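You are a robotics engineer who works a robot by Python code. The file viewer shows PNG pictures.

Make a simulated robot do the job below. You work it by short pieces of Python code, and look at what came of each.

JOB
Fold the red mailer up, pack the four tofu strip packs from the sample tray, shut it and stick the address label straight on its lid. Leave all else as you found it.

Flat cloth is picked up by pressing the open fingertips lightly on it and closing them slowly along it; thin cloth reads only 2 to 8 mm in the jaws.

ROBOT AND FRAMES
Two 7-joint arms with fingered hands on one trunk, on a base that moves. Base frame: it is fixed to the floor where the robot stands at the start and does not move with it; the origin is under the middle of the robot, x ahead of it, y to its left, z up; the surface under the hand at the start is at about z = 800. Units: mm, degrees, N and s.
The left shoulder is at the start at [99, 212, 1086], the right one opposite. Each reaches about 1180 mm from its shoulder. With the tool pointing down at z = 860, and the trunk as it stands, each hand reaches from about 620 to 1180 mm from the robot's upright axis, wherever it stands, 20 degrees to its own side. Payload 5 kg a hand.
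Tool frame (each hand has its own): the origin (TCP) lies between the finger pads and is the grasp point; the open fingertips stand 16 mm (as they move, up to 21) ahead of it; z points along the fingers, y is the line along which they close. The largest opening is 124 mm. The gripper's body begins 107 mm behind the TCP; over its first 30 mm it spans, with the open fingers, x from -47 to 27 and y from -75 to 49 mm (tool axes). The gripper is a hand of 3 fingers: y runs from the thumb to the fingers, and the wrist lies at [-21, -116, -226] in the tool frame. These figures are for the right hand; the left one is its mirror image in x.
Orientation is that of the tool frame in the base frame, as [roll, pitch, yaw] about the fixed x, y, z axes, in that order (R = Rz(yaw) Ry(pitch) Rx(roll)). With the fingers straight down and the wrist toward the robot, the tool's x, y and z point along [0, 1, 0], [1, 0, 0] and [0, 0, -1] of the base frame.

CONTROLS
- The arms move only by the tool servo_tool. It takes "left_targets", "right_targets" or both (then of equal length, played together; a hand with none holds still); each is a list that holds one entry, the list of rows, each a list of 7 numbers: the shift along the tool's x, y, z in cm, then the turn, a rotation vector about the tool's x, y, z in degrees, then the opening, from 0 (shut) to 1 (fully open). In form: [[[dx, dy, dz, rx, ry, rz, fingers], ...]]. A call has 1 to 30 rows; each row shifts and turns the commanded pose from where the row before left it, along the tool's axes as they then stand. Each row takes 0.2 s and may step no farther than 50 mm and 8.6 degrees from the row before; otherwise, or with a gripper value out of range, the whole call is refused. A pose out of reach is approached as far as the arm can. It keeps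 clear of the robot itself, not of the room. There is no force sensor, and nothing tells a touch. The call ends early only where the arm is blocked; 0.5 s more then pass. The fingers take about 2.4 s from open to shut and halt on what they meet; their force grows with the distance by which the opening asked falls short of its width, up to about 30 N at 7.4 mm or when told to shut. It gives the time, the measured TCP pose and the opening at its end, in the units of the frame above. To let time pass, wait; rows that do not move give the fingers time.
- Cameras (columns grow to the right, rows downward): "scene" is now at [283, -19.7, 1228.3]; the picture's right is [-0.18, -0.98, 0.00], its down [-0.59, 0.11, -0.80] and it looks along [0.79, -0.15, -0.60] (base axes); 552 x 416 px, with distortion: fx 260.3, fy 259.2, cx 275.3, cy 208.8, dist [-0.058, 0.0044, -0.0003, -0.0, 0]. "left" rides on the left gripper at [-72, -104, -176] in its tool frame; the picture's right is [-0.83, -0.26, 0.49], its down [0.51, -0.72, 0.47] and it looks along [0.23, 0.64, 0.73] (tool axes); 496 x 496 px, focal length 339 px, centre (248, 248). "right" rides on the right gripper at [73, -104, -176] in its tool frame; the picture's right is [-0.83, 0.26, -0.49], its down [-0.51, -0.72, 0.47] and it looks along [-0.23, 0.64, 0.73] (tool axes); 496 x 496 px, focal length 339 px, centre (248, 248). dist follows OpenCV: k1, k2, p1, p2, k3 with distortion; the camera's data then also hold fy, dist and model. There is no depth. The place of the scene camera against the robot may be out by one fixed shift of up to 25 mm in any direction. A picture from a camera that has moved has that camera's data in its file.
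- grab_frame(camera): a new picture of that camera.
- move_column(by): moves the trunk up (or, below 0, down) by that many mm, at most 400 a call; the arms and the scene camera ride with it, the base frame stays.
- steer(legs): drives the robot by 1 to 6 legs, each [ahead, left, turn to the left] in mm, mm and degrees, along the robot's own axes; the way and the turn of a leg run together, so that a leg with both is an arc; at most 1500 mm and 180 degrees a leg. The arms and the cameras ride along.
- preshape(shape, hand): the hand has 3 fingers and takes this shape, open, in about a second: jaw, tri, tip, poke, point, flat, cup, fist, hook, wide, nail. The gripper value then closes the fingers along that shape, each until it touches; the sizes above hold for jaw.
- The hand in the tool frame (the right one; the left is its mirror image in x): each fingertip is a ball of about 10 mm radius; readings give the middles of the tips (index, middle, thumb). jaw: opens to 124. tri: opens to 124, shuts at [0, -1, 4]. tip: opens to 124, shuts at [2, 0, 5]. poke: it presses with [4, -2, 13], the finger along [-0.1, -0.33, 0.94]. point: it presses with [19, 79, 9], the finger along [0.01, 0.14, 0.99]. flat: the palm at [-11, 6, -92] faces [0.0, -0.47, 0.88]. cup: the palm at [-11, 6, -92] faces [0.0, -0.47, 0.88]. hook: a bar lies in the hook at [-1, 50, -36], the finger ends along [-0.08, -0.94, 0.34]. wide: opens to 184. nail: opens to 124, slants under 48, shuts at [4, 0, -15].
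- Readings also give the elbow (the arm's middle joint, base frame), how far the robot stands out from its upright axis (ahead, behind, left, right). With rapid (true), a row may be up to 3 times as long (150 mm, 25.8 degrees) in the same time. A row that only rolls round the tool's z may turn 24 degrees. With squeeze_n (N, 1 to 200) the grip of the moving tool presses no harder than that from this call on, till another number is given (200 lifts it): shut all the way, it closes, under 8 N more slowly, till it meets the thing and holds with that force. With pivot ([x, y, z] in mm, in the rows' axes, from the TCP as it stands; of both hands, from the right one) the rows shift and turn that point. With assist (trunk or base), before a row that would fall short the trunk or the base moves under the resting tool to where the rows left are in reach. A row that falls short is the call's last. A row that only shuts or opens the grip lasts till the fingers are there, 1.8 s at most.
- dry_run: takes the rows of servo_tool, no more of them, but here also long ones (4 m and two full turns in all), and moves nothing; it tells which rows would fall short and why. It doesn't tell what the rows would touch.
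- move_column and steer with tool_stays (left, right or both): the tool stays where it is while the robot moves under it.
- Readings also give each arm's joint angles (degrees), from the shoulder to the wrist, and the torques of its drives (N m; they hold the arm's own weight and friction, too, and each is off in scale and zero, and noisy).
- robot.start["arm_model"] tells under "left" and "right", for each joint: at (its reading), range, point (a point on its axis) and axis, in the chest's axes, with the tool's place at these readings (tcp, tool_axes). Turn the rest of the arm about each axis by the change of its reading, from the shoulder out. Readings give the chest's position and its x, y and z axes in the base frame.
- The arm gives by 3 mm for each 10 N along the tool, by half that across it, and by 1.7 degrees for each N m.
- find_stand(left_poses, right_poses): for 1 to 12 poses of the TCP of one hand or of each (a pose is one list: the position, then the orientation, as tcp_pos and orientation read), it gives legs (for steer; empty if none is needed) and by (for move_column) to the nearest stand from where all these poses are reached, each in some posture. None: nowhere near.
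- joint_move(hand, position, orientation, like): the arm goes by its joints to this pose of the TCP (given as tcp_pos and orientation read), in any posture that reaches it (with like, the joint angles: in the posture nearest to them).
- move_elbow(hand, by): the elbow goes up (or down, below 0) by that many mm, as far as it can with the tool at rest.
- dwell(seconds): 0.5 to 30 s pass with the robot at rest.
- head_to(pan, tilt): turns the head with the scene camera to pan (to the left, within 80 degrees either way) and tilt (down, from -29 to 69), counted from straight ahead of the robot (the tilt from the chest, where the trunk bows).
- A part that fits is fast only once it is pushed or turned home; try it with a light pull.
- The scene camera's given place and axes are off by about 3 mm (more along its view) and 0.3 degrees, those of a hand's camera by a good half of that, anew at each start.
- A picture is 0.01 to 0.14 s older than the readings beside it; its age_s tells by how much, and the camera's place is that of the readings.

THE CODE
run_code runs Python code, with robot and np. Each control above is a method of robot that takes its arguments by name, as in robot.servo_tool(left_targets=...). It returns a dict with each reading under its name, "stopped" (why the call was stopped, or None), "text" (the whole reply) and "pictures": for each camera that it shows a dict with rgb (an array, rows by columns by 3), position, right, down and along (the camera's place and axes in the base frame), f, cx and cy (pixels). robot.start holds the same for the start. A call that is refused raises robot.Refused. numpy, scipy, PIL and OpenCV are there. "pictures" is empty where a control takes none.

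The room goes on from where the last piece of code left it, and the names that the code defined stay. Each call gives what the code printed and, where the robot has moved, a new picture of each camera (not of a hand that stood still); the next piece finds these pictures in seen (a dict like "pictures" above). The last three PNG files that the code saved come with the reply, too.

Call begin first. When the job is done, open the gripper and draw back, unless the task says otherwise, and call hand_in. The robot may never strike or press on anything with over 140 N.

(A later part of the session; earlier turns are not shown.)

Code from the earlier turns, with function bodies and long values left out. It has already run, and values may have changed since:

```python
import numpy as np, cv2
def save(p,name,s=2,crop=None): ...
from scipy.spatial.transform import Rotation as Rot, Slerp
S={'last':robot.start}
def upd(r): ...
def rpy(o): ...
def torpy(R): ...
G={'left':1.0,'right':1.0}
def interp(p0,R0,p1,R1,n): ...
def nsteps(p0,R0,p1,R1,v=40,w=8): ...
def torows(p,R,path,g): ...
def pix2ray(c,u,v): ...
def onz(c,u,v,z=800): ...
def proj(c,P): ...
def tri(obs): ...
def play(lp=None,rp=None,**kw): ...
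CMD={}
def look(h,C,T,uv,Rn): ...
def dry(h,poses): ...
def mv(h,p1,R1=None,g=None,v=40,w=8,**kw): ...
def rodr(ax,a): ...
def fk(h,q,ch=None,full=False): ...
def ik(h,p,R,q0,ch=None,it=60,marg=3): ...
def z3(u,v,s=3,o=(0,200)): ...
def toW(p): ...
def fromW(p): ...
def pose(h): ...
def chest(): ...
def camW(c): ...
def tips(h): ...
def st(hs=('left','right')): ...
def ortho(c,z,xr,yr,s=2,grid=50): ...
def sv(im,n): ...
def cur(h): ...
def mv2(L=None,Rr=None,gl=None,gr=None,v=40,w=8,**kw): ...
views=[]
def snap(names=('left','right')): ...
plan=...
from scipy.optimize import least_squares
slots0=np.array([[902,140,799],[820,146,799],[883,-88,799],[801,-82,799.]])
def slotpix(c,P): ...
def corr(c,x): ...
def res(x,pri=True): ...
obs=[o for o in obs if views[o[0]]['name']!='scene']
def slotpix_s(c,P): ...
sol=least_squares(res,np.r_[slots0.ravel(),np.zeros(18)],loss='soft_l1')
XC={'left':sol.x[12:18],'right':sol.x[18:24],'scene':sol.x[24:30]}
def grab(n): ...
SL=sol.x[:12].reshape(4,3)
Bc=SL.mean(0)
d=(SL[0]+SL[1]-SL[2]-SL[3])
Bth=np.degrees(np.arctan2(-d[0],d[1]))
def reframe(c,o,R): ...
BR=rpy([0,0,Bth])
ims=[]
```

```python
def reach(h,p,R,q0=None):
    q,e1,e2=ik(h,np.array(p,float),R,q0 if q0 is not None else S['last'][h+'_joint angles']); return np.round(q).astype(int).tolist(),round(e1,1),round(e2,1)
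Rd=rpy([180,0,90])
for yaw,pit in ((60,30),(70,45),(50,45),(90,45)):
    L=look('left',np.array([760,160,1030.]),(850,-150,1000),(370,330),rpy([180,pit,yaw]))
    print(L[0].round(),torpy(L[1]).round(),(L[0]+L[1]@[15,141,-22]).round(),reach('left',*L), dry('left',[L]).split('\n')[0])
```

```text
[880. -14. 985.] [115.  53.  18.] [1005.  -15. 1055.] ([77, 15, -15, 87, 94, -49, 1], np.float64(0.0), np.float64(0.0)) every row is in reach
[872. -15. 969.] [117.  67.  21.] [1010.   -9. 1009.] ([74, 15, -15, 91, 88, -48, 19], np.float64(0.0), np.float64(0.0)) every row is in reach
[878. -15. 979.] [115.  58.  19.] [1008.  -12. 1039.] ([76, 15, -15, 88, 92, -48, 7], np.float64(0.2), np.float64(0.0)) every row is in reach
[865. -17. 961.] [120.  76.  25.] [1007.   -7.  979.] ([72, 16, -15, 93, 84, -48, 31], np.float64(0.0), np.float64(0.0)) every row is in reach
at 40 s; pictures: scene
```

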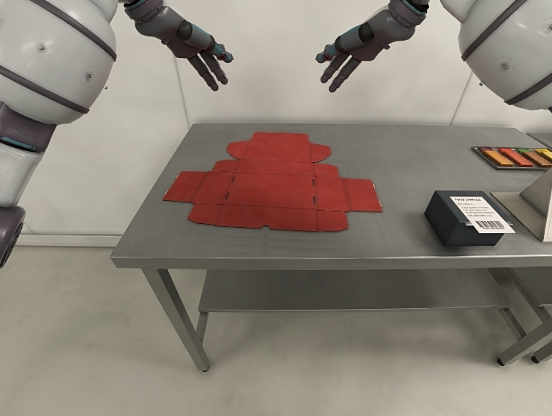

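```python
L=look('left',np.array([800,170,1030.]),(850,-170,1010),(380,330),rpy([180,45,60]))
mv('right',[850,-170,960],Rd); mv('left',*L); st()
def grip(h,g,n=1,**kw):
    p,R=cur(h); G[h]=g
    return play(**{('lp' if h=='left' else 'rp'):[(p,R,g)]*n},**kw)
def shape(h,s):
    upd(robot.preshape(shape=s,hand=h)); G[h]=1.0
HP={}
for s,g in (('nail',1),('nail',0.36),('nail',0.0),('poke',1),('point',1),('tip',0.0),('jaw',0.0),('hook',1)):
    if S['last']['right_shape']!=s: shape('right',s)
    grip('right',g,1); upd(robot.dwell(seconds=0.7))
    HP[(s,g)]=(grab('left'),grab('right'),grab('scene'),pose('right'),S['last']['right_fingertips'])
    print(s,g,S['last']['right_gripper_width'],S['last']['right_fingertips'])
ks=list(HP)
sv(np.vstack([np.hstack([HP[k][0]['rgb'] for k in ks[:4]]),np.hstack([HP[k][0]['rgb'] for k in ks[4:]])]),'a.png')
sv(np.vstack([np.hstack([HP[k][1]['rgb'] for k in ks[:4]]),np.hstack([HP[k][1]['rgb'] for k in ks[4:]])]),'b.png')
```

```text
STOPPED stopped in row 9 (left hand): the arm was blocked; the commanded pose is now the measured one
left [880.1   7.3 989.7] [137.9  65.9  36.2] w 0.0 flat q [80, 17, -14, 86, 86, -60, 22] el [446. 340. 778.] tips [[987.3, 1.4, 1042.8], [1011.6, 2.7, 1018.9], [937.0, 33.2, 1072.1]]
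right [ 845.6 -171.2  961.3] [-1.799e+02 -1.000e-01  8.980e+01] w 0.0 flat q [118, 43, -66, 101, -122, 87, -128] el [ 468. -517. 1046.] tips [[965.1, -155.7, 991.0], [976.5, -186.3, 984.5], [915.1, -120.7, 1019.0]]
t 44.0 stopped stopped in row 9 (left hand): the arm was blocked; the commanded pose is now the measured one
nail 1 121.6 [[0.1, 70.9, 3.7], [-13.2, -3.7, -56.2], [-0.2, -73.7, 2.2]]
nail 0.36 43.5 [[4.0, 31.9, -14.2], [-13.1, -3.8, -56.6], [2.7, -33.6, -15.8]]
nail 0.0 0.0 [[7.1, 4.1, -15.7], [-13.0, -5.5, -64.1], [1.9, -7.9, -17.9]]
poke 1 0.0 [[5.1, 1.6, 4.2], [-13.0, -4.1, -57.3], [8.9, -3.5, -49.6]]
point 1 0.0 [[18.8, 77.1, 0.3], [-13.9, -8.5, -70.0], [22.6, 36.5, -31.2]]
tip 0.0 18.4 [[2.2, 22.0, 4.3], [-12.3, -4.3, -57.7], [-0.2, -16.9, 4.3]]
jaw 0.0 0.1 [[9.5, 4.6, 4.4], [-16.3, 1.0, 2.4], [-1.4, -5.6, 2.0]]
hook 1 40.1 [[12.0, 42.6, -20.3], [-15.0, 46.9, -11.5], [61.8, 59.3, -50.8]]
at 76 s; pictures: scene, right, left, a.png, b.png
```

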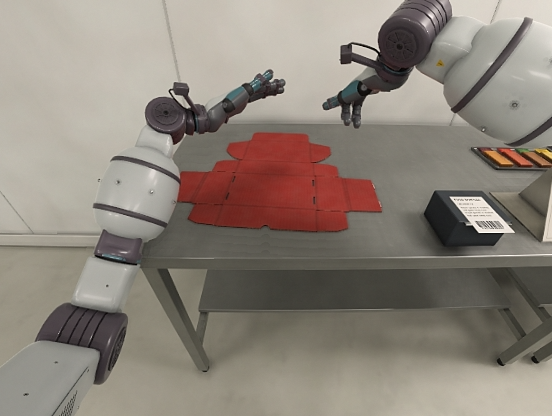

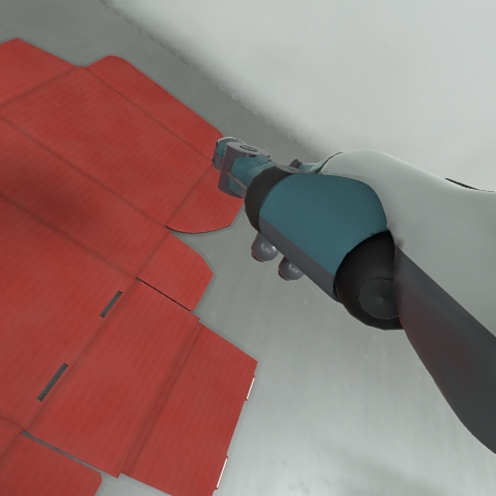

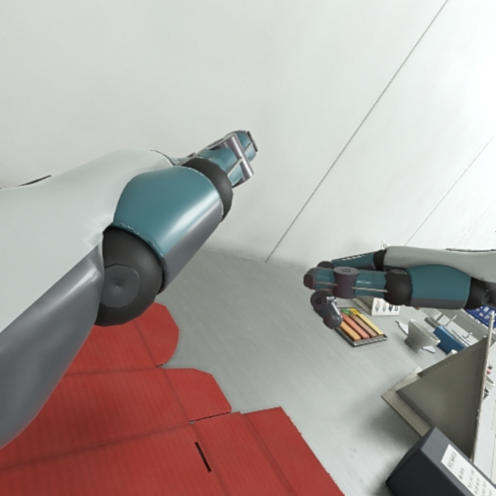

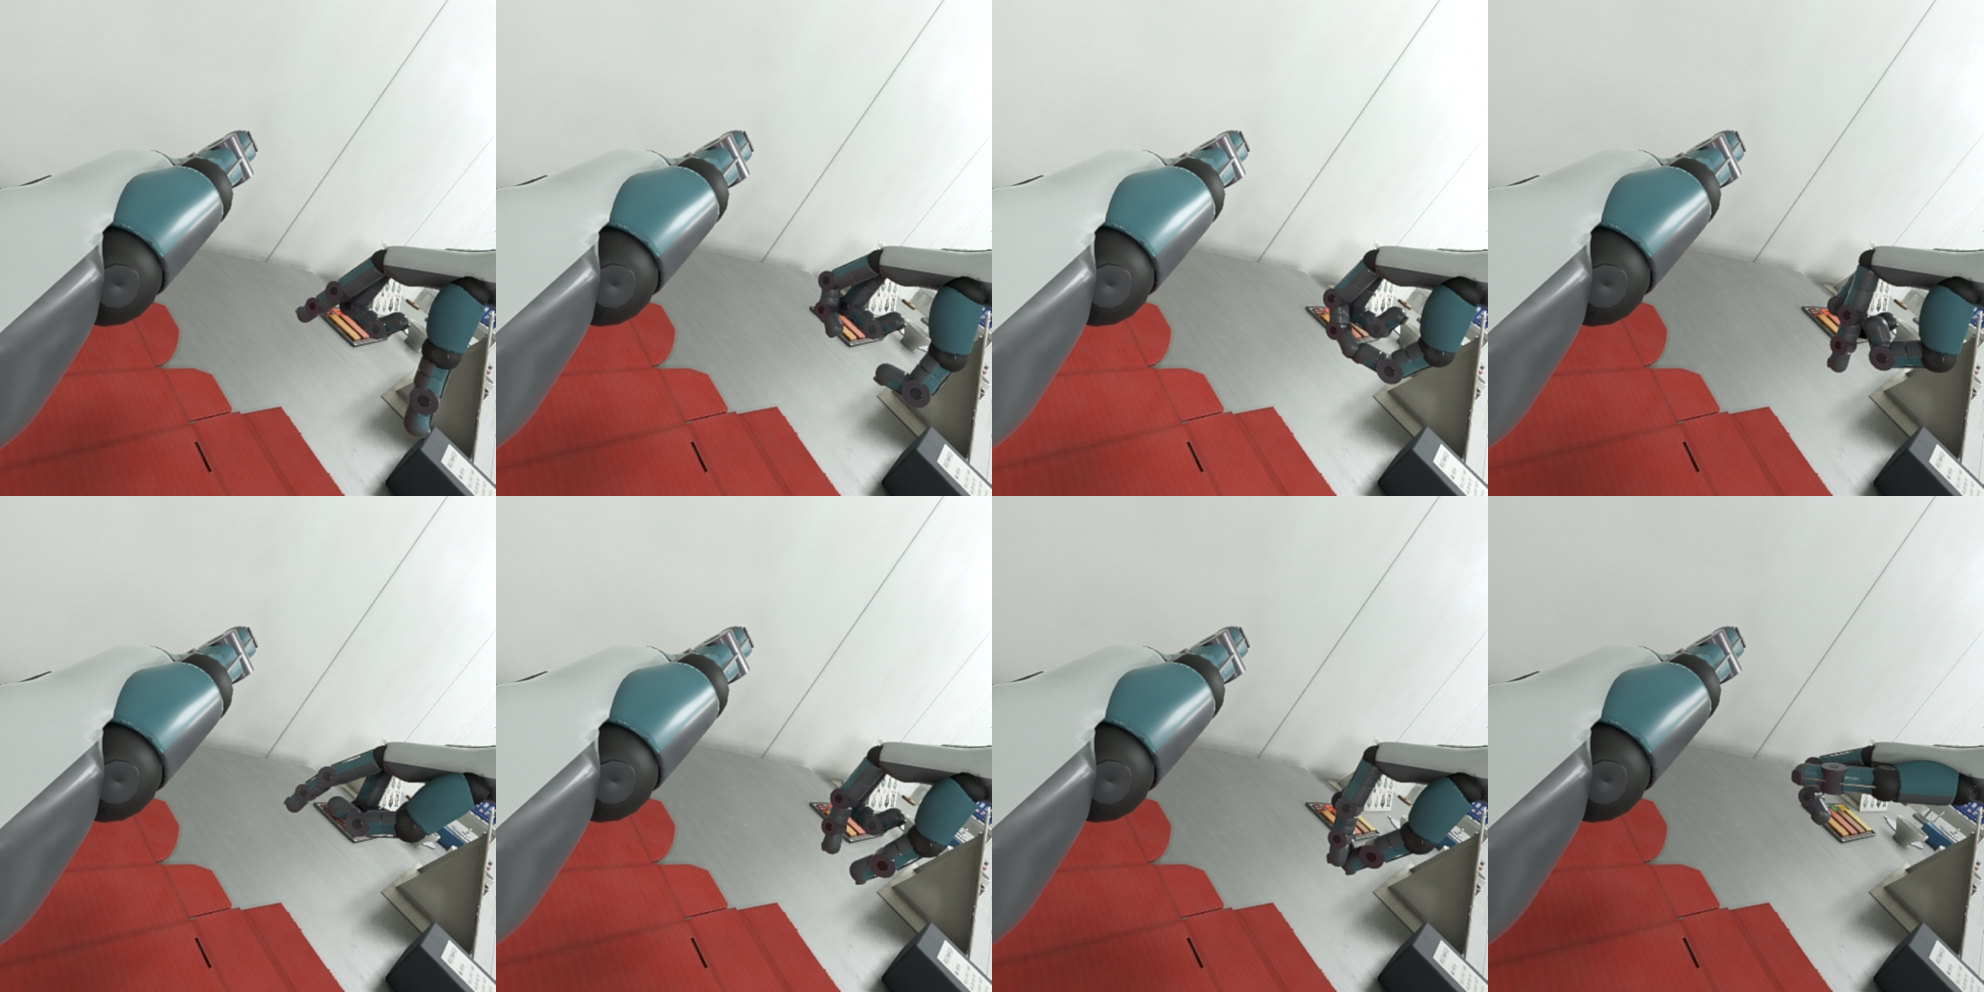

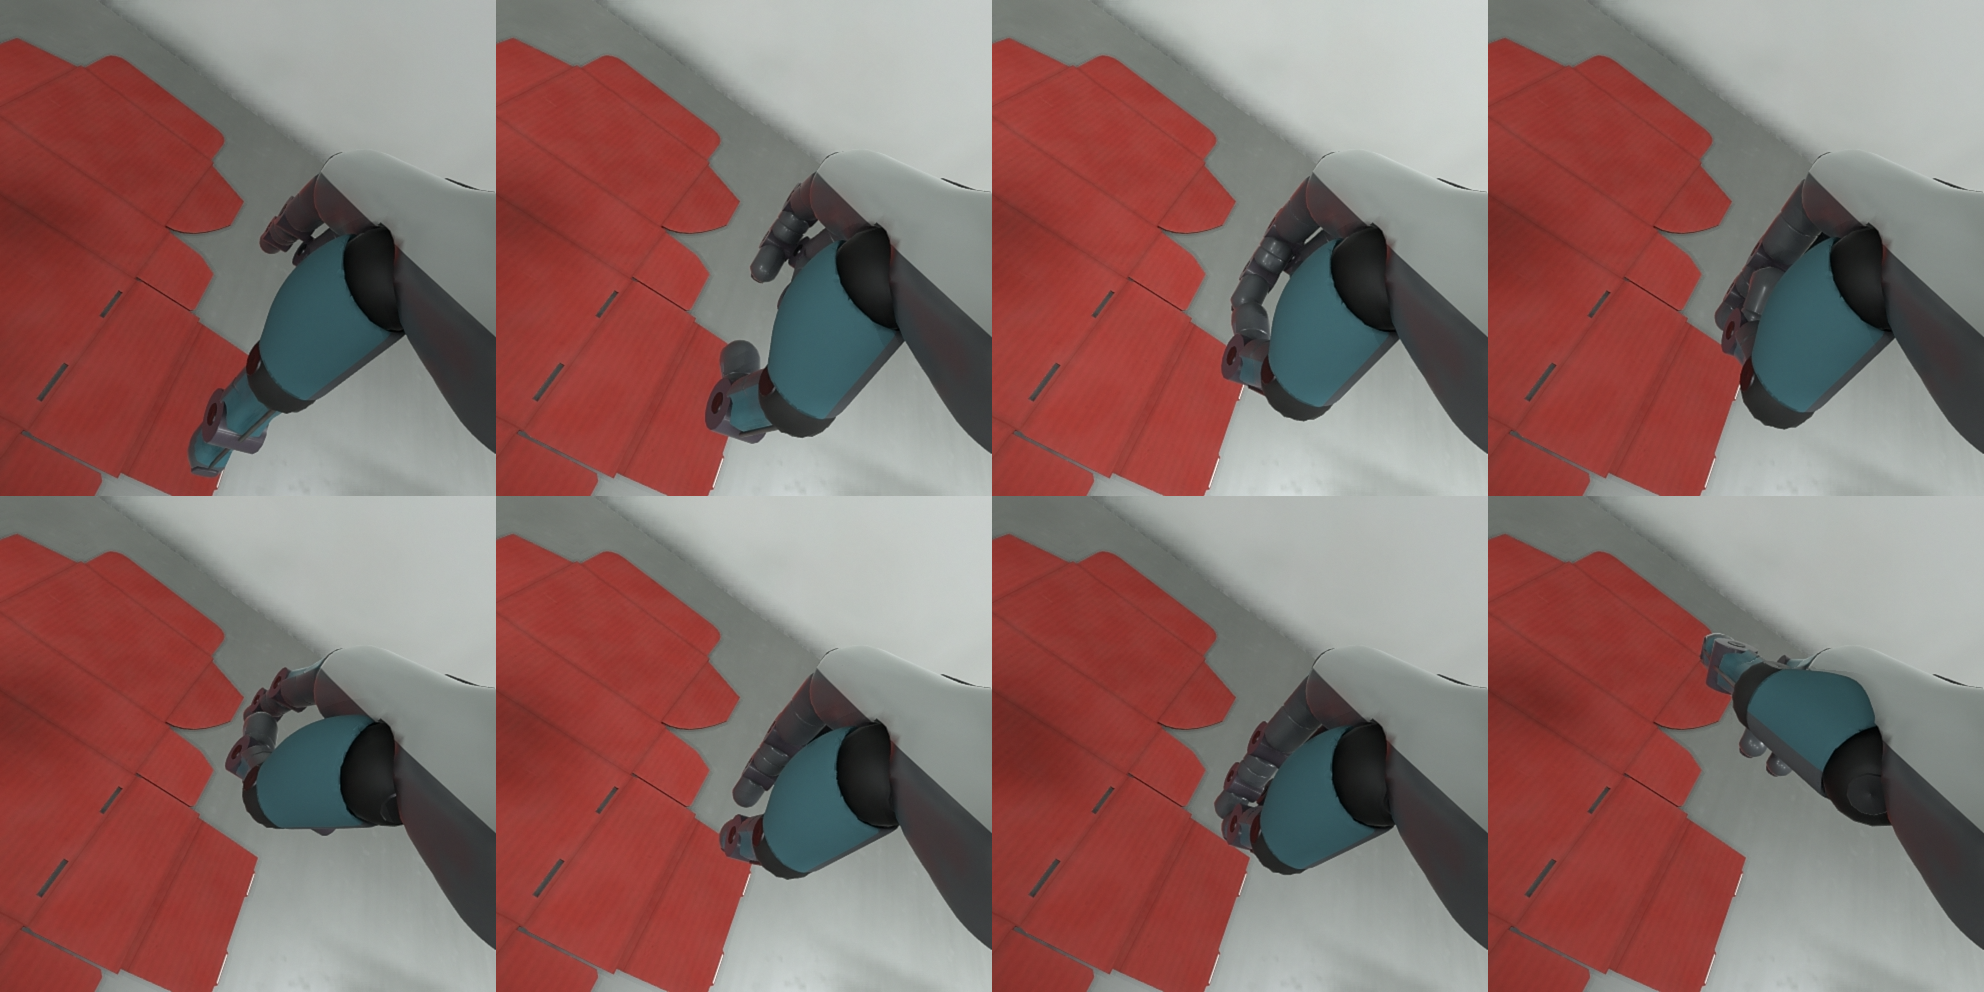

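```python
p,R,pts,axs=fk('left',S['last']['left_joint angles'],full=True); print(pts.round()); print(S['last']['left_joint torques'])
a,b=pts[4],pts[5]
for t in np.linspace(0,1,11):
    P=a+(b-a)*t; dx=max(0,612-P[0]); dz=P[2]-803; print(round(t,1),P.round(),round(np.hypot(dx,max(dz,0))))
p,R=pose('left'); mv('left',p+[0,20,90],R); st()
def zoomtool(c,pr,ctr,half=70,s=5,plane='yz'):
    p,R=pr
    a=np.arange(-half,half,1/s); A,Bq=np.meshgrid(a,a)
    P=p+(np.stack([np.full(A.size,ctr[0]),ctr[1]-A.ravel(),ctr[2]+Bq.ravel()],1))@R.T
    uv=proj(c,P).reshape(*A.shape,2).astype(np.float32)
    im=cv2.remap(c['rgb'],uv[...,0],uv[...,1],cv2.INTER_CUBIC)
    im=np.clip((im/255.)**0.7*255,0,255).astype(np.uint8)
    for y in range(-200,200,20):
        for z in range(-200,200,20):
            u,v=int((ctr[1]-y+half)*s),int((z-ctr[2]+half)*s)
            cv2.drawMarker(im,(u,v),(255,255,0) if (y or z) else (255,0,0),cv2.MARKER_CROSS,7,1)
    return im
sv(np.vstack([np.hstack([zoomtool(HP[k][0],HP[k][3],(3,0,-50),100,3) for k in ks[0:3]]),np.hstack([zoomtool(HP[k][0],HP[k][3],(3,0,-50),100,3) for k in (ks[3],ks[4],ks[6])])]),'a.png')
```

```text
[[  98.  125. 1082.]
 [  98.  209. 1082.]
 [ 194.  250.  983.]
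 [ 445.  338.  776.]
 [ 578.  317.  832.]
 [ 813.  250. 1007.]
 [ 837.  201. 1002.]]
[42.74, 5.95, 6.78, 9.82, 1.4, 1.47, 0.13]
0.0 [578. 317. 832.] 45
0.1 [601. 310. 850.] 48
0.2 [625. 304. 867.] 64
0.3 [648. 297. 885.] 82
0.4 [672. 290. 902.] 99
0.5 [695. 284. 919.] 116
0.6 [719. 277. 937.] 134
0.7 [743. 270. 954.] 151
0.8 [766. 264. 972.] 169
0.9 [790. 257. 989.] 186
1.0 [ 813.  250. 1007.] 204
left [ 881.    28.9 1080. ] [137.9  65.9  36.2] w 0.0 flat q [87, 18, -14, 87, 86, -64, 29] el [476. 355. 822.] tips [[988.3, 23.0, 1133.1], [1012.6, 24.3, 1109.2], [938.0, 54.8, 1162.4]]
right [ 849.8 -169.8  959.8] [-1.798e+02 -1.000e-01  8.980e+01] w 40.1 hook q [118, 43, -66, 101, -122, 86, -128] el [ 466. -519. 1041.] tips [[892.5, -158.0, 980.0], [896.7, -185.0, 971.1], [909.5, -108.3, 1010.5]]
t 77.7 stopped None
at 78 s; pictures: scene, left, a.png
```

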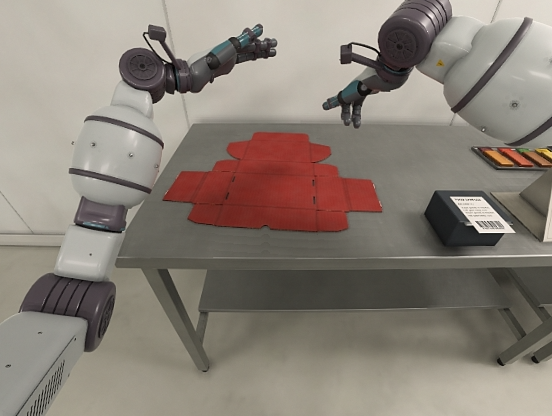

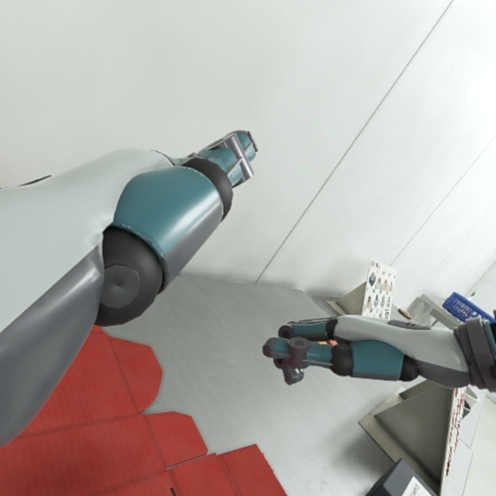

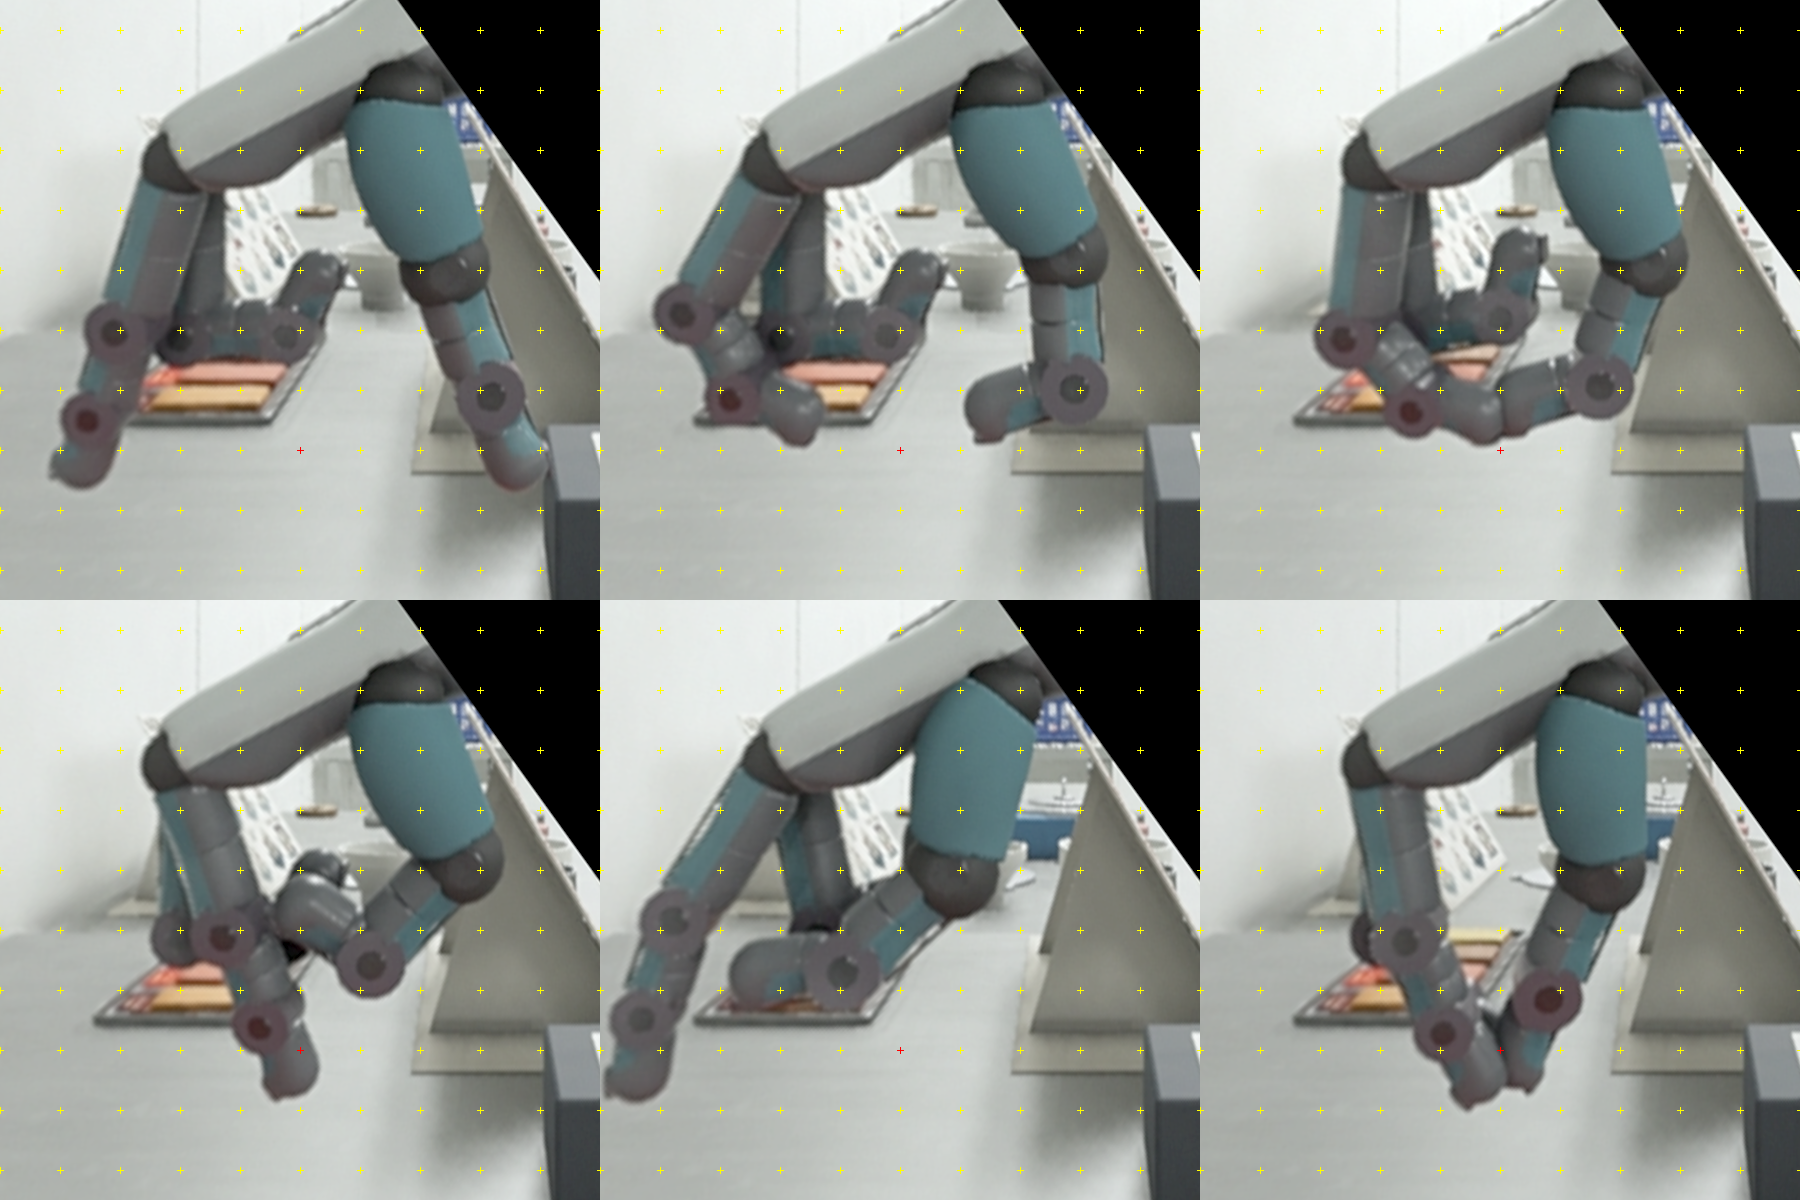

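```python
TZ=803.5
def armspheres(h,q,ch=None):
    p,R,pts,axs=fk(h,q,ch,True); m=1 if h=='right' else -1
    sp=[]
    for t in np.linspace(0,1,6): sp.append((*(pts[2]+(pts[3]-pts[2])*t),60))
    for t in (0.33,0.66): sp.append((*(pts[3]+(pts[4]-pts[3])*t),52))
    for t,r in ((0,48),(0.15,58),(0.3,72),(0.45,74),(0.6,66),(0.8,45),(1,48)): sp.append((*(pts[4]+(pts[5]-pts[4])*t),r))
    for x,y,z,r in ((-21,-83,-182,38),(73,-104,-180,30),(35,-100,-190,25),(-10,-45,-140,32),(8,0,-115,22),(-22,0,-115,22),(10,38,-95,16),(-20,38,-95,16),(8,-38,-100,24),(8,-50,-62,16)):
        sp.append((*(p+R@np.array([m*x,y,z])),r))
    return np.array(sp)
def boxdist(P,lo,hi): return np.linalg.norm(np.maximum(0,np.maximum(np.array(lo)-P,P-np.array(hi))),axis=1)
cTL=toW([715,-460.5,1067]); print(cTL)
cardpts=np.array([[cTL[0]-(1-t)*175,cTL[1]-s,803+t*264] for t in np.linspace(0,1,12) for s in np.linspace(0,440,20)]+[[cTL[0]+(1-t)*70,cTL[1]-s,803+t*264] for t in np.linspace(0,1,12) for s in np.linspace(0,440,20)])
def clear(h,q,ch=None):
    sp=armspheres(h,q,ch); P,r=sp[:,:3],sp[:,3]
    d={'table':(boxdist(P,(610,-1100,760),(1330,365,TZ))-r).min(),'disp':(boxdist(P,(590,-465,800),(770,-335,897))-r).min(),
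       'card':(np.linalg.norm(P[:,None]-cardpts[None],axis=2).min(1)-r).min()}
    return {k:int(v) for k,v in d.items()}
def gap(ql,qr):
    a,b=armspheres('left',ql),armspheres('right',qr)
    return int((np.linalg.norm(a[:,None,:3]-b[None,:,:3],axis=2)-a[:,None,3]-b[None,:,3]).min())
def track(h,path,q0=None):
    """follow poses with the model; returns joint list, worst error, min clearances"""
    q=np.array(q0 if q0 is not None else S['last'][h+'_joint angles'],float); p,R=fk(h,q); cl={}; err=0; qs=[]
    for e in path:
        for pp,RR in interp(p,R,e[0],e[1],nsteps(p,R,np.array(e[0]),e[1],60,15)):
            q,e1,e2=ik(h,pp,RR,q); err=max(err,e1,e2*5)
            for k,v in clear(h,q).items(): cl[k]=min(cl.get(k,999),v)
        p,R=np.array(e[0]),e[1]; qs.append(q)
    return qs,round(err,1),cl
print(clear('left',[80,17,-14,86,86,-60,22]),clear('left',S['last']['left_joint angles']),clear('right',S['last']['right_joint angles']))
shape('right','nail')
qs,err,cl=track('right',[(np.array([840,-80,1060.]),Rd)]); print(err,cl,gap(S['last']['left_joint angles'],qs[-1]))
mv('right',[840,-80,1060],Rd)
NP={}
for g in (0.7,0.55,0.45,0.36):
    grip('right',g); upd(robot.dwell(seconds=0.7))
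    NP[g]=(grab('left'),pose('right'),S['last']['right_fingertips']); print(g,S['last']['right_gripper_width'],S['last']['right_fingertips'])
ims=[zoomtool(v[0],v[1],(3,0,-20),80,5)[150:650] for v in NP.values()]
sv(np.vstack([np.hstack(ims[:2]),np.hstack(ims[2:])]),'a.png'); print(NP[0.36][0]['position'])
```

```text
[ 803.95972759 -589.23747031 1067.        ]
{'table': -8, 'disp': 419, 'card': 656} {'table': 30, 'disp': 461, 'card': 670} {'table': 201, 'disp': 130, 'card': 206}
0.0 {'table': 223, 'disp': 134, 'card': 215} 145
0.7 87.1 [[0.0, 53.8, 4.5], [-13.7, -3.6, -55.6], [0.6, -53.8, 3.4]]
0.55 69.2 [[0.2, 44.3, 1.6], [-13.5, -4.8, -56.7], [-1.3, -44.8, 1.4]]
0.45 55.7 [[0.9, 38.0, -7.4], [-13.5, -4.8, -56.7], [1.6, -38.7, -9.8]]
0.36 45.3 [[2.9, 31.5, -15.8], [-13.6, -3.8, -55.8], [2.9, -33.1, -16.5]]
[ 784.79432003  204.69806572 1172.12894572]
at 89 s; pictures: scene, right, a.png
```

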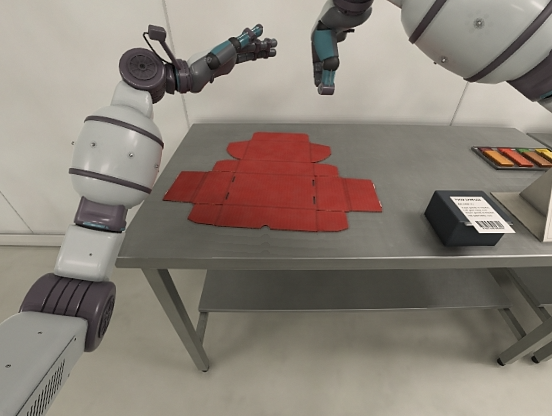

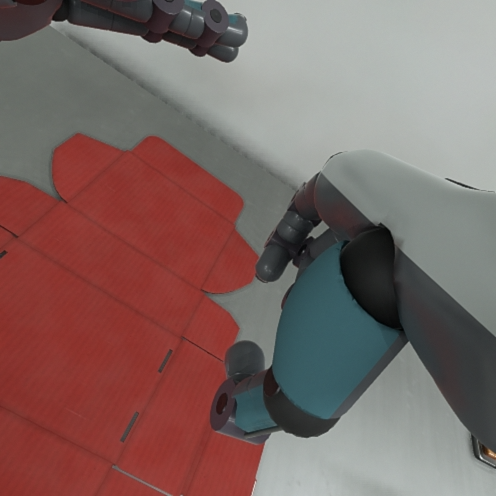

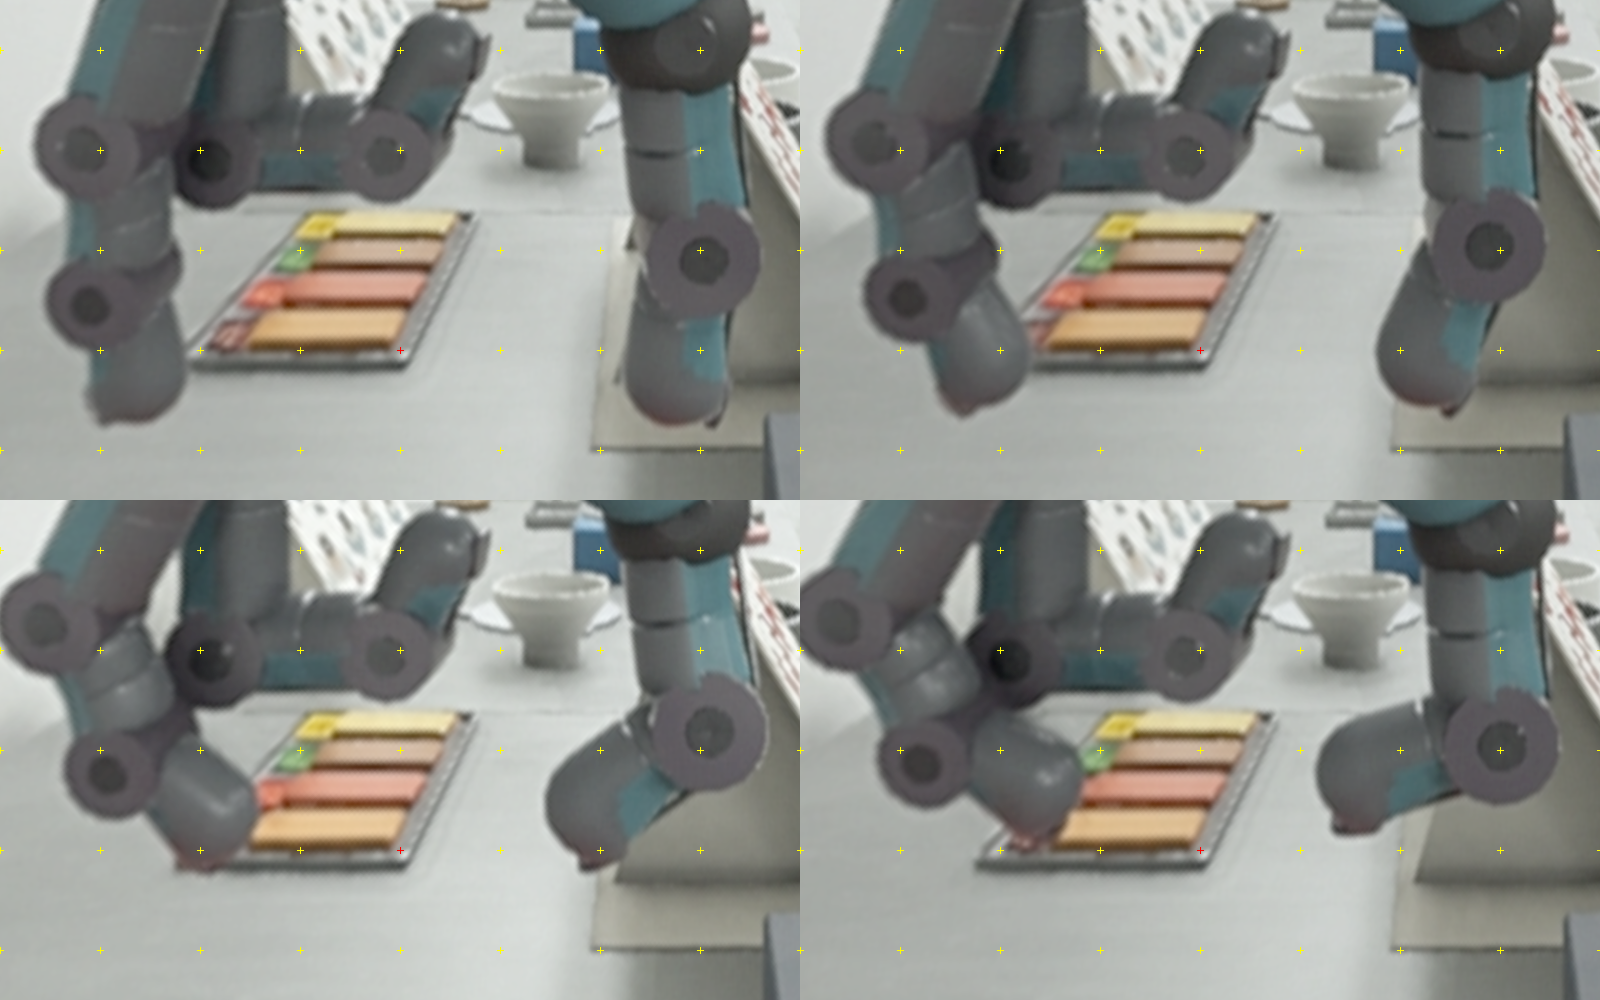

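```python
Bo=Bc.copy()
def bp(x,y,z=0): return Bo+BR@np.array([x,y,z],float)
def tob(P): return (np.array(P)-Bo)@BR
def Rx(a): return rpy([a,0,0])
def Ry(a): return rpy([0,a,0])
def Rz(a): return rpy([0,0,a])
def hr(yaw,a=0,b=0): return BR@Rz(yaw)@Rd@Rx(a)@Ry(b)
def chk(h,path):
    qs,err,cl=track(h,path); o='right' if h=='left' else 'left'
    g=min(gap(q,S['last'][o+'_joint angles']) if h=='left' else gap(S['last'][o+'_joint angles'],q) for q in qs)
    print(h,'err',err,cl,'gap',g,np.round(qs[-1]).astype(int).tolist()); return qs
mv('right',[780,-200,1060],Rd)
shape('left','jaw')
pathL=[(bp(25,120,220),hr(-45)),(bp(25,75,60),hr(-45)),(bp(25,75,15),hr(-45))]
chk('left',pathL); print(dry('left',pathL))
pathR=[(bp(-140,-65,60),hr(0,-10)),(bp(-140,-65,0),hr(0,-10)),(bp(-15,-65,70),hr(0,-10))]
chk('right',pathR); print(dry('right',pathR))
```

```text
left err 0.0 {'table': 56, 'disp': 407, 'card': 643} gap 259 [94, 29, -41, 86, 65, -79, -12]
every row is in reach
left fingertips at the last pose, as now bent (base frame): [[979.0, 127.0, 818.0], [1004.0, 132.0, 817.0], [917.0, 247.0, 817.0]]
right err 0.0 {'table': 38, 'disp': 43, 'card': 176} gap 110 [114, 33, -75, 108, -143, 88, -106]
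every row is in reach
right fingertips at the last pose, as now bent (base frame): [[901.0, 66.0, 892.0], [856.0, 64.0, 926.0], [840.0, 86.0, 883.0]]
at 91 s; pictures: scene, right, left
```

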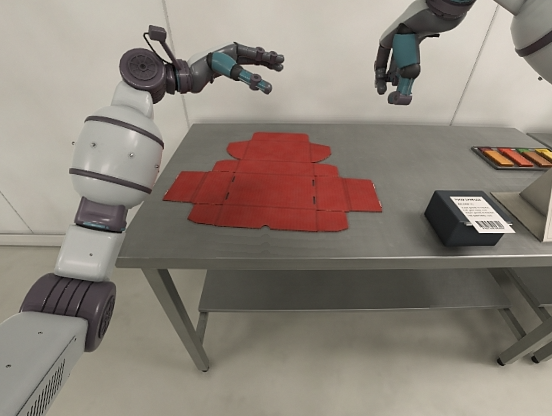

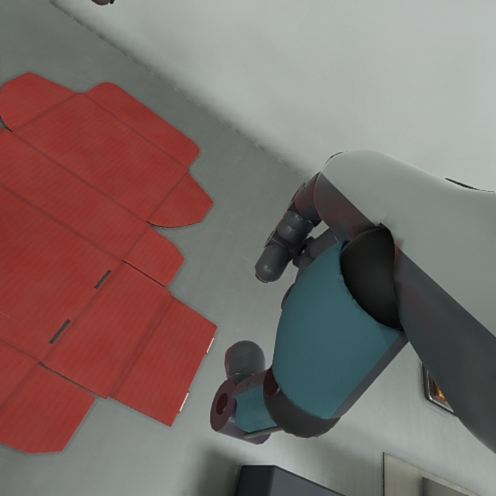

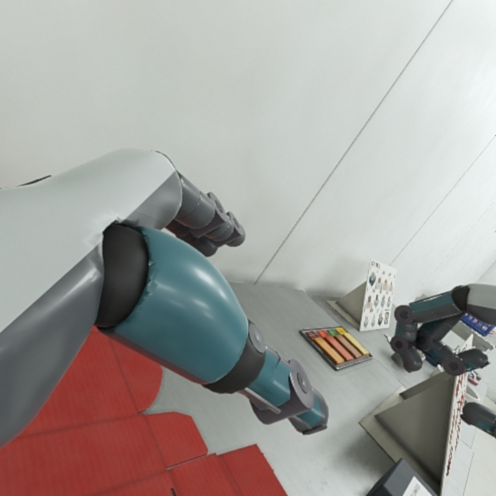

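```python
upd(robot.move_column(by=80)); CMD.clear()
chk('left',pathL); chk('right',pathR)
mv('left',*pathL[0]); grip('left',0.45); mv('left',*pathL[1]); st(('left',))
print(clear('left',S['last']['left_joint angles']))
for z in (26,22,20,18,17,16,15,14,13):
    mv('left',bp(25,75,z),hr(-45))
    p,R=pose('left'); print(z,tob(p).round(1),tob(tips('left'))[:,2].round(1),np.round(S['last']['left_fingertips'],1)[:,1:].ravel(),S['last']['left_joint torques'])
```

```text
left err 0.0 {'table': 63, 'disp': 407, 'card': 643} gap 276 [85, 27, -40, 82, 61, -75, -17]
right err 0.0 {'table': 38, 'disp': 68, 'card': 213} gap 149 [104, 33, -76, 105, -149, 84, -106]
left [881.2 103.1 866.3] [-1.799e+02  1.000e-01  4.050e+01] w 55.6 jaw q [88, 27, -40, 82, 62, -78, -15] el [464. 411. 934.] tips [[899.5, 68.8, 861.5], [917.8, 85.3, 860.9], [855.8, 132.3, 863.4]]
t 98.2 stopped None
{'table': 108, 'disp': 412, 'card': 644}
26 [25.7 75.3 25.6] [20.9 20.2 22.7] [ 38.    4.7  37.3   5.3 -38.7   3. ] [42.09, 7.7, 11.51, 8.81, 0.87, 1.18, 0.38]
22 [22.8 74.  22.7] [18.  17.3 19.8] [ 38.    4.7  37.3   5.3 -38.7   3. ] [40.91, 6.77, 12.64, 8.93, 0.86, 1.17, 0.08]
20 [24.5 74.2 21.5] [16.8 16.1 18.6] [ 38.    4.7  37.3   5.3 -38.7   3. ] [43.71, 5.6, 12.98, 8.83, 1.04, 1.22, 0.21]
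18 [25.2 74.5 22. ] [17.3 16.6 19.1] [ 38.    4.7  37.3   5.3 -38.7   3. ] [40.36, 6.26, 11.69, 8.49, 1.16, 1.22, 0.18]
17 [25.3 74.8 21.1] [16.4 15.7 18.2] [ 38.    4.7  37.3   5.3 -38.7   3. ] [41.59, 8.91, 12.83, 9.25, 0.93, 1.17, 0.07]
16 [24.1 73.9 18.6] [13.9 13.2 15.7] [ 38.    4.7  37.3   5.3 -38.7   3. ] [41.36, 7.62, 11.38, 7.69, 0.91, 1.06, 0.18]
15 [25.3 73.7 19.2] [14.5 13.8 16.3] [ 38.    4.7  37.3   5.3 -38.7   3. ] [41.18, 7.21, 13.63, 9.68, 0.95, 1.06, 0.27]
14 [24.5 73.1 16.7] [12.  11.3 13.8] [ 38.    4.7  37.3   5.3 -38.7   3. ] [41.56, 7.96, 11.63, 9.4, 0.81, 1.26, 0.29]
13 [25.2 74.4 15.8] [11.1 10.4 12.9] [ 38.    4.7  37.3   5.3 -38.7   3. ] [42.78, 5.68, 11.59, 8.09, 1.04, 1.13, 0.34]
at 103 s; pictures: scene, right, left
```

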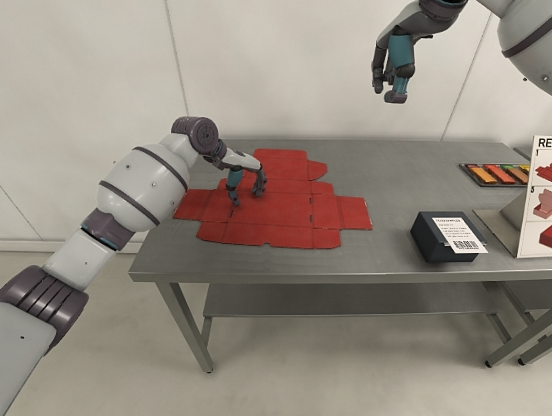

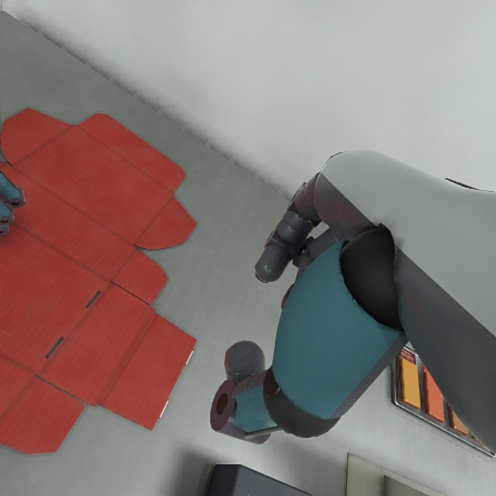

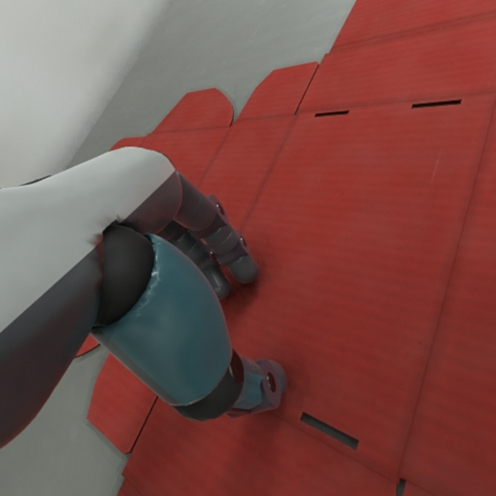

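```python
def log(h,tag=''):
    p,R=pose(h); c=CMD.get(h)
    print(tag,'cmd',tob(c[0]).round(1) if c else None,'got',tob(p).round(1),'dR',np.degrees(Rot.from_matrix(c[1].T@R).as_rotvec()).round(1) if c else None,'tipz',tob(tips(h))[:,2].round(1),np.round(S['last'][h+'_fingertips'],1)[:,1:].ravel(),S['last'][h+'_joint torques'])
for i in range(3):
    upd(robot.dwell(seconds=1)); log('left')
for z in (12,11,10):
    mv('left',bp(25,75,z),hr(-45)); log('left'); upd(robot.dwell(seconds=1)); log('left')
```

```text
cmd [25. 75. 13.] got [25.2 74.4 15.9] dR [ 0.1 -0.2 -0.1] tipz [11.2 10.5 13. ] [ 38.    4.7  37.3   5.3 -38.7   3. ] [40.95, 6.62, 12.05, 8.66, 0.83, 1.32, 0.31]
 cmd [25. 75. 13.] got [25.3 74.4 15.9] dR [ 0.1 -0.2 -0.1] tipz [11.2 10.5 13. ] [ 38.    4.7  37.3   5.3 -38.7   3. ] [42.57, 7.28, 12.94, 8.53, 0.95, 1.2, 0.25]
 cmd [25. 75. 13.] got [25.3 74.4 15.9] dR [ 0.1 -0.2 -0.1] tipz [11.2 10.5 13. ] [ 38.    4.7  37.3   5.3 -38.7   3. ] [42.0, 7.04, 10.4, 8.96, 0.8, 1.06, 0.15]
 cmd [25. 75. 12.] got [25.3 74.4 15.9] dR [ 0.1 -0.2 -0.1] tipz [11.2 10.5 13. ] [ 38.    4.7  37.3   5.3 -38.7   3. ] [41.25, 5.97, 10.94, 8.96, 1.02, 1.24, 0.18]
 cmd [25. 75. 12.] got [25.3 74.4 15.9] dR [ 0.1 -0.2 -0.1] tipz [11.2 10.5 13. ] [ 38.    4.7  37.3   5.3 -38.7   3. ] [41.1, 7.0, 11.21, 8.74, 0.95, 1.15, 0.11]
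 cmd [25. 75. 11.] got [25.3 75.1 15. ] dR [ 0.1 -0.2 -0.1] tipz [10.3  9.6 12.1] [ 38.    4.7  37.3   5.3 -38.7   3. ] [41.32, 6.91, 12.53, 8.48, 1.02, 1.22, 0.18]
 cmd [25. 75. 11.] got [25.3 75.1 15. ] dR [ 0.1 -0.2 -0.1] tipz [10.3  9.6 12.1] [ 38.    4.7  37.3   5.3 -38.7   3. ] [41.69, 8.79, 12.53, 7.31, 0.95, 1.24, 0.31]
 cmd [25. 75. 10.] got [25.7 74.  13.9] dR [ 0.1 -0.2 -0.1] tipz [ 9.2  8.5 11. ] [ 38.    4.7  37.3   5.3 -38.7   3. ] [41.43, 7.53, 12.3, 7.73, 0.91, 1.03, 0.31]
 cmd [25. 75. 10.] got [25.7 74.2 13.9] dR [ 0.1 -0.2 -0.1] tipz [ 9.2  8.5 11. ] [ 38.    4.7  37.3   5.3 -38.7   3. ] [41.36, 6.79, 12.14, 7.46, 1.02, 1.02, 0.24]
at 110 s; pictures: scene
```

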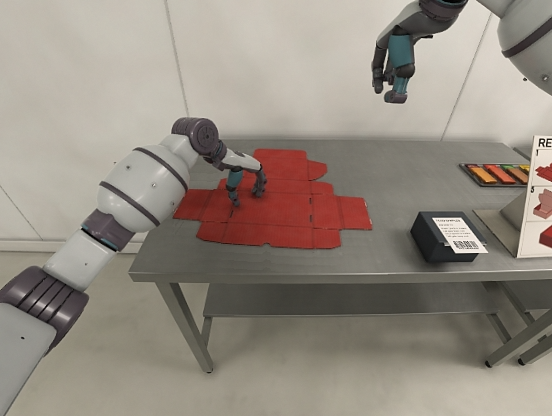

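```python
for z in (9,8,7,6,5):
    mv('left',bp(25,75,z),hr(-45)); log('left')
    if S['last']['left_joint torques'][0]<33: break
```

```text
cmd [25. 75.  9.] got [25.7 74.1 13.7] dR [-0.  -0.2 -0.1] tipz [ 9.   8.3 10.7] [ 38.    4.7  37.3   5.3 -38.7   3. ] [38.73, 6.73, 9.7, 8.38, 0.83, 0.62, 0.09]
 cmd [25. 75.  8.] got [25.8 74.1 13.5] dR [-0.1 -0.1 -0.2] tipz [ 8.8  8.2 10.4] [ 37.2   4.8  37.3   5.3 -38.7   3. ] [36.18, 7.99, 10.82, 7.08, 0.69, 0.58, 0.11]
 cmd [25. 75.  7.] got [24.8 75.  14. ] dR [-0.1 -0.1 -0.2] tipz [ 9.5  8.7 10.9] [ 37.4   4.6  37.3   5.3 -38.7   3. ] [36.15, 6.19, 8.82, 6.14, 0.51, 0.42, 0.11]
 cmd [25. 75.  6.] got [24.6 74.6 14.4] dR [ 0.3 -0.1 -0.2] tipz [ 8.8  8.9 11.1] [ 37.    5.4  37.3   5.3 -38.2   3.5] [35.79, 7.64, 9.48, 6.82, 0.45, 0.5, 0.26]
 cmd [25. 75.  5.] got [24.9 74.5 13.9] dR [-0.4  0.2  0.3] tipz [ 8.7  8.9 10.9] [ 37.    5.4  37.3   5.3 -39.4   2.7] [25.42, 8.5, 3.43, 1.65, -0.17, -0.91, -0.16]
at 112 s; pictures: scene
```

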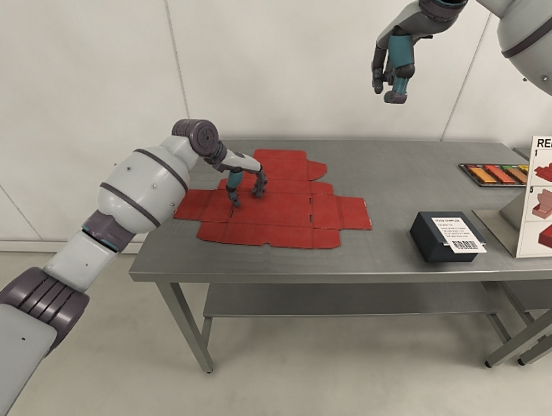

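```python
def res2(x): return np.r_[res(x),(x[2:12:3]-801.5)/0.3]
sol=least_squares(res2,sol.x,loss='soft_l1')
print(sol.x[:12].reshape(4,3).round(1),sol.x[12:].reshape(3,6).round(2),res(sol.x,False).std())
sol2=least_squares(lambda x:np.r_[res(x),(x[2:12:3]-801.5)/0.02],sol.x,loss='linear')
print(sol2.x[:12].reshape(4,3).round(1),sol2.x[12:].reshape(3,6).round(2),res(sol2.x,False).std())
def force(h,t0,t1=None):
    t1=np.array(S['last'][h+'_joint torques']) if t1 is None else t1
    p,R,pts,axs=fk(h,S['last'][h+'_joint angles'],full=True)
    J=np.cross(axs,p-pts)/1000; w=1/np.array([1.5,1.5,1.0,0.8,0.15,0.15,0.15])
    return np.linalg.lstsq(J*w[:,None],-(t1-np.array(t0))*w,rcond=None)[0]
TL0=np.array([41.5,7.1,11.8,8.7,0.95,1.18,0.22])
print(force('left',TL0))
```

```text
[[901.  141.4 801.7]
 [820.  148.1 801.7]
 [882.2 -87.  801.7]
 [801.3 -80.2 801.7]] [[-2.400e-01  3.900e-01 -9.800e-01 -2.000e-02 -1.000e-02 -5.000e-02]
 [-2.030e+00  1.060e+00  1.510e+00 -7.000e-02 -9.000e-02  7.000e-02]
 [-1.350e+01  1.887e+01 -2.560e+00  9.000e-02 -1.100e-01  3.100e-01]] 0.4862186142749633
[[900.4 141.2 801.5]
 [819.6 147.9 801.5]
 [882.  -87.1 801.5]
 [801.  -80.4 801.5]] [[-1.100e-01  1.510e+00 -8.400e-01  5.000e-02  1.000e-02 -1.200e-01]
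 [-1.680e+00  1.670e+00  1.980e+00 -7.000e-02 -1.400e-01  9.000e-02]
 [-1.370e+01  1.831e+01 -2.780e+00  9.000e-02 -1.300e-01  2.700e-01]] 0.4847659639127595
[-0.4123447  -0.14833696 20.16706745]
at 112 s; pictures: none, as the robot has not moved
```

```python
XC={'left':sol.x[12:18],'right':sol.x[18:24],'scene':sol.x[24:30]}
SL=sol.x[:12].reshape(4,3); Bo=SL.mean(0); Bo[2]=802.5; TZ=800.5
d=(SL[0]+SL[1]-SL[2]-SL[3]); Bth=np.degrees(np.arctan2(-d[0],d[1])); BR=Rz(Bth); print(Bo,Bth)
USE_CMD=15
def mvf(h,p,R=None,tol=1.0,n=2,**kw):
    """free move, with the rest error taken out"""
    R=cur(h)[1] if R is None else R
    r=mv(h,p,R,**kw)
    for i in range(n):
        if r['stopped']: return r
        q,Q=pose(h)
        if np.linalg.norm(q-p)<tol and np.degrees(Rot.from_matrix(Q.T@R).magnitude())<0.6: break
        CMD[h]=(q,Q); r=mv(h,p,R)
    return r
def tq(h,n=3):
    a=[S['last'][h+'_joint torques']]
    for i in range(n-1): a.append(robot.grab_frame(camera='scene').get(h+'_joint torques',a[0]))
    return np.mean(a,0)
grip('right',0.38)
Rs=hr(0,-10)
def tipto(h,i,P,R): return np.array(P)-R@np.array(S['last'][h+'_fingertips'][i])
mvf('right',tipto('right',2,bp(-175,-65,90),Rs),Rs); log('right')
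mvf('right',tipto('right',2,bp(-175,-65,20),Rs),Rs); log('right'); st(); print(clear('right',S['last']['right_joint angles'])); log('left')
print(robot.grab_frame(camera='scene').keys())
```

```text
[851.12906537  30.60032231 802.5       ] -4.6886556299566235
 cmd [-138.   -67.    79.4] got [-137.8  -66.6   79.7] dR [-0.1 -0.3 -0.1] tipz [100.4 134.   90.3] [ 33.2 -15.1  -3.8 -55.8 -34.6 -16.9] [43.04, 2.44, 19.57, 5.62, -1.55, -0.16, 0.31]
 cmd [-138.   -67.     9.4] got [-138.2  -66.3    9.6] dR [-0.1 -0.4 -0.1] tipz [30.3 64.  20.2] [ 33.2 -15.1  -3.8 -55.8 -34.6 -16.9] [40.53, 4.67, 19.14, 7.33, -1.84, -0.26, 0.31]
left [880.5 102.2 819.3] [ 1.797e+02 -1.000e-01  4.000e+01] w 55.7 jaw q [85, 27, -40, 81, 61, -74, -18] el [449. 406. 913.] tips [[897.3, 68.3, 814.4], [917.4, 83.3, 814.8], [855.5, 131.9, 815.0]]
right [708.  -24.2 812.1] [169.9   0.4  85.3] w 47.8 nail q [97, 36, -81, 120, -158, 91, -96] el [ 457. -464.  990.] tips [[738.3, -22.7, 832.8], [693.4, -36.3, 866.5], [671.3, -19.1, 822.7]]
t 117.6 stopped None
{'table': 47, 'disp': 73, 'card': 217}
 cmd [24.2 74.8  8.2] got [23.5 73.8 16.8] dR [-0.3  0.1  0.3] tipz [11.9 12.3 12.5] [ 36.7   5.1  38.1   4.7 -38.9   4.1] [24.0, 9.13, 2.25, 0.27, -0.25, -0.61, -0.04]
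dict_keys(['stopped', 'text', 'taken', 'pictures'])
at 118 s; pictures: scene, right
```

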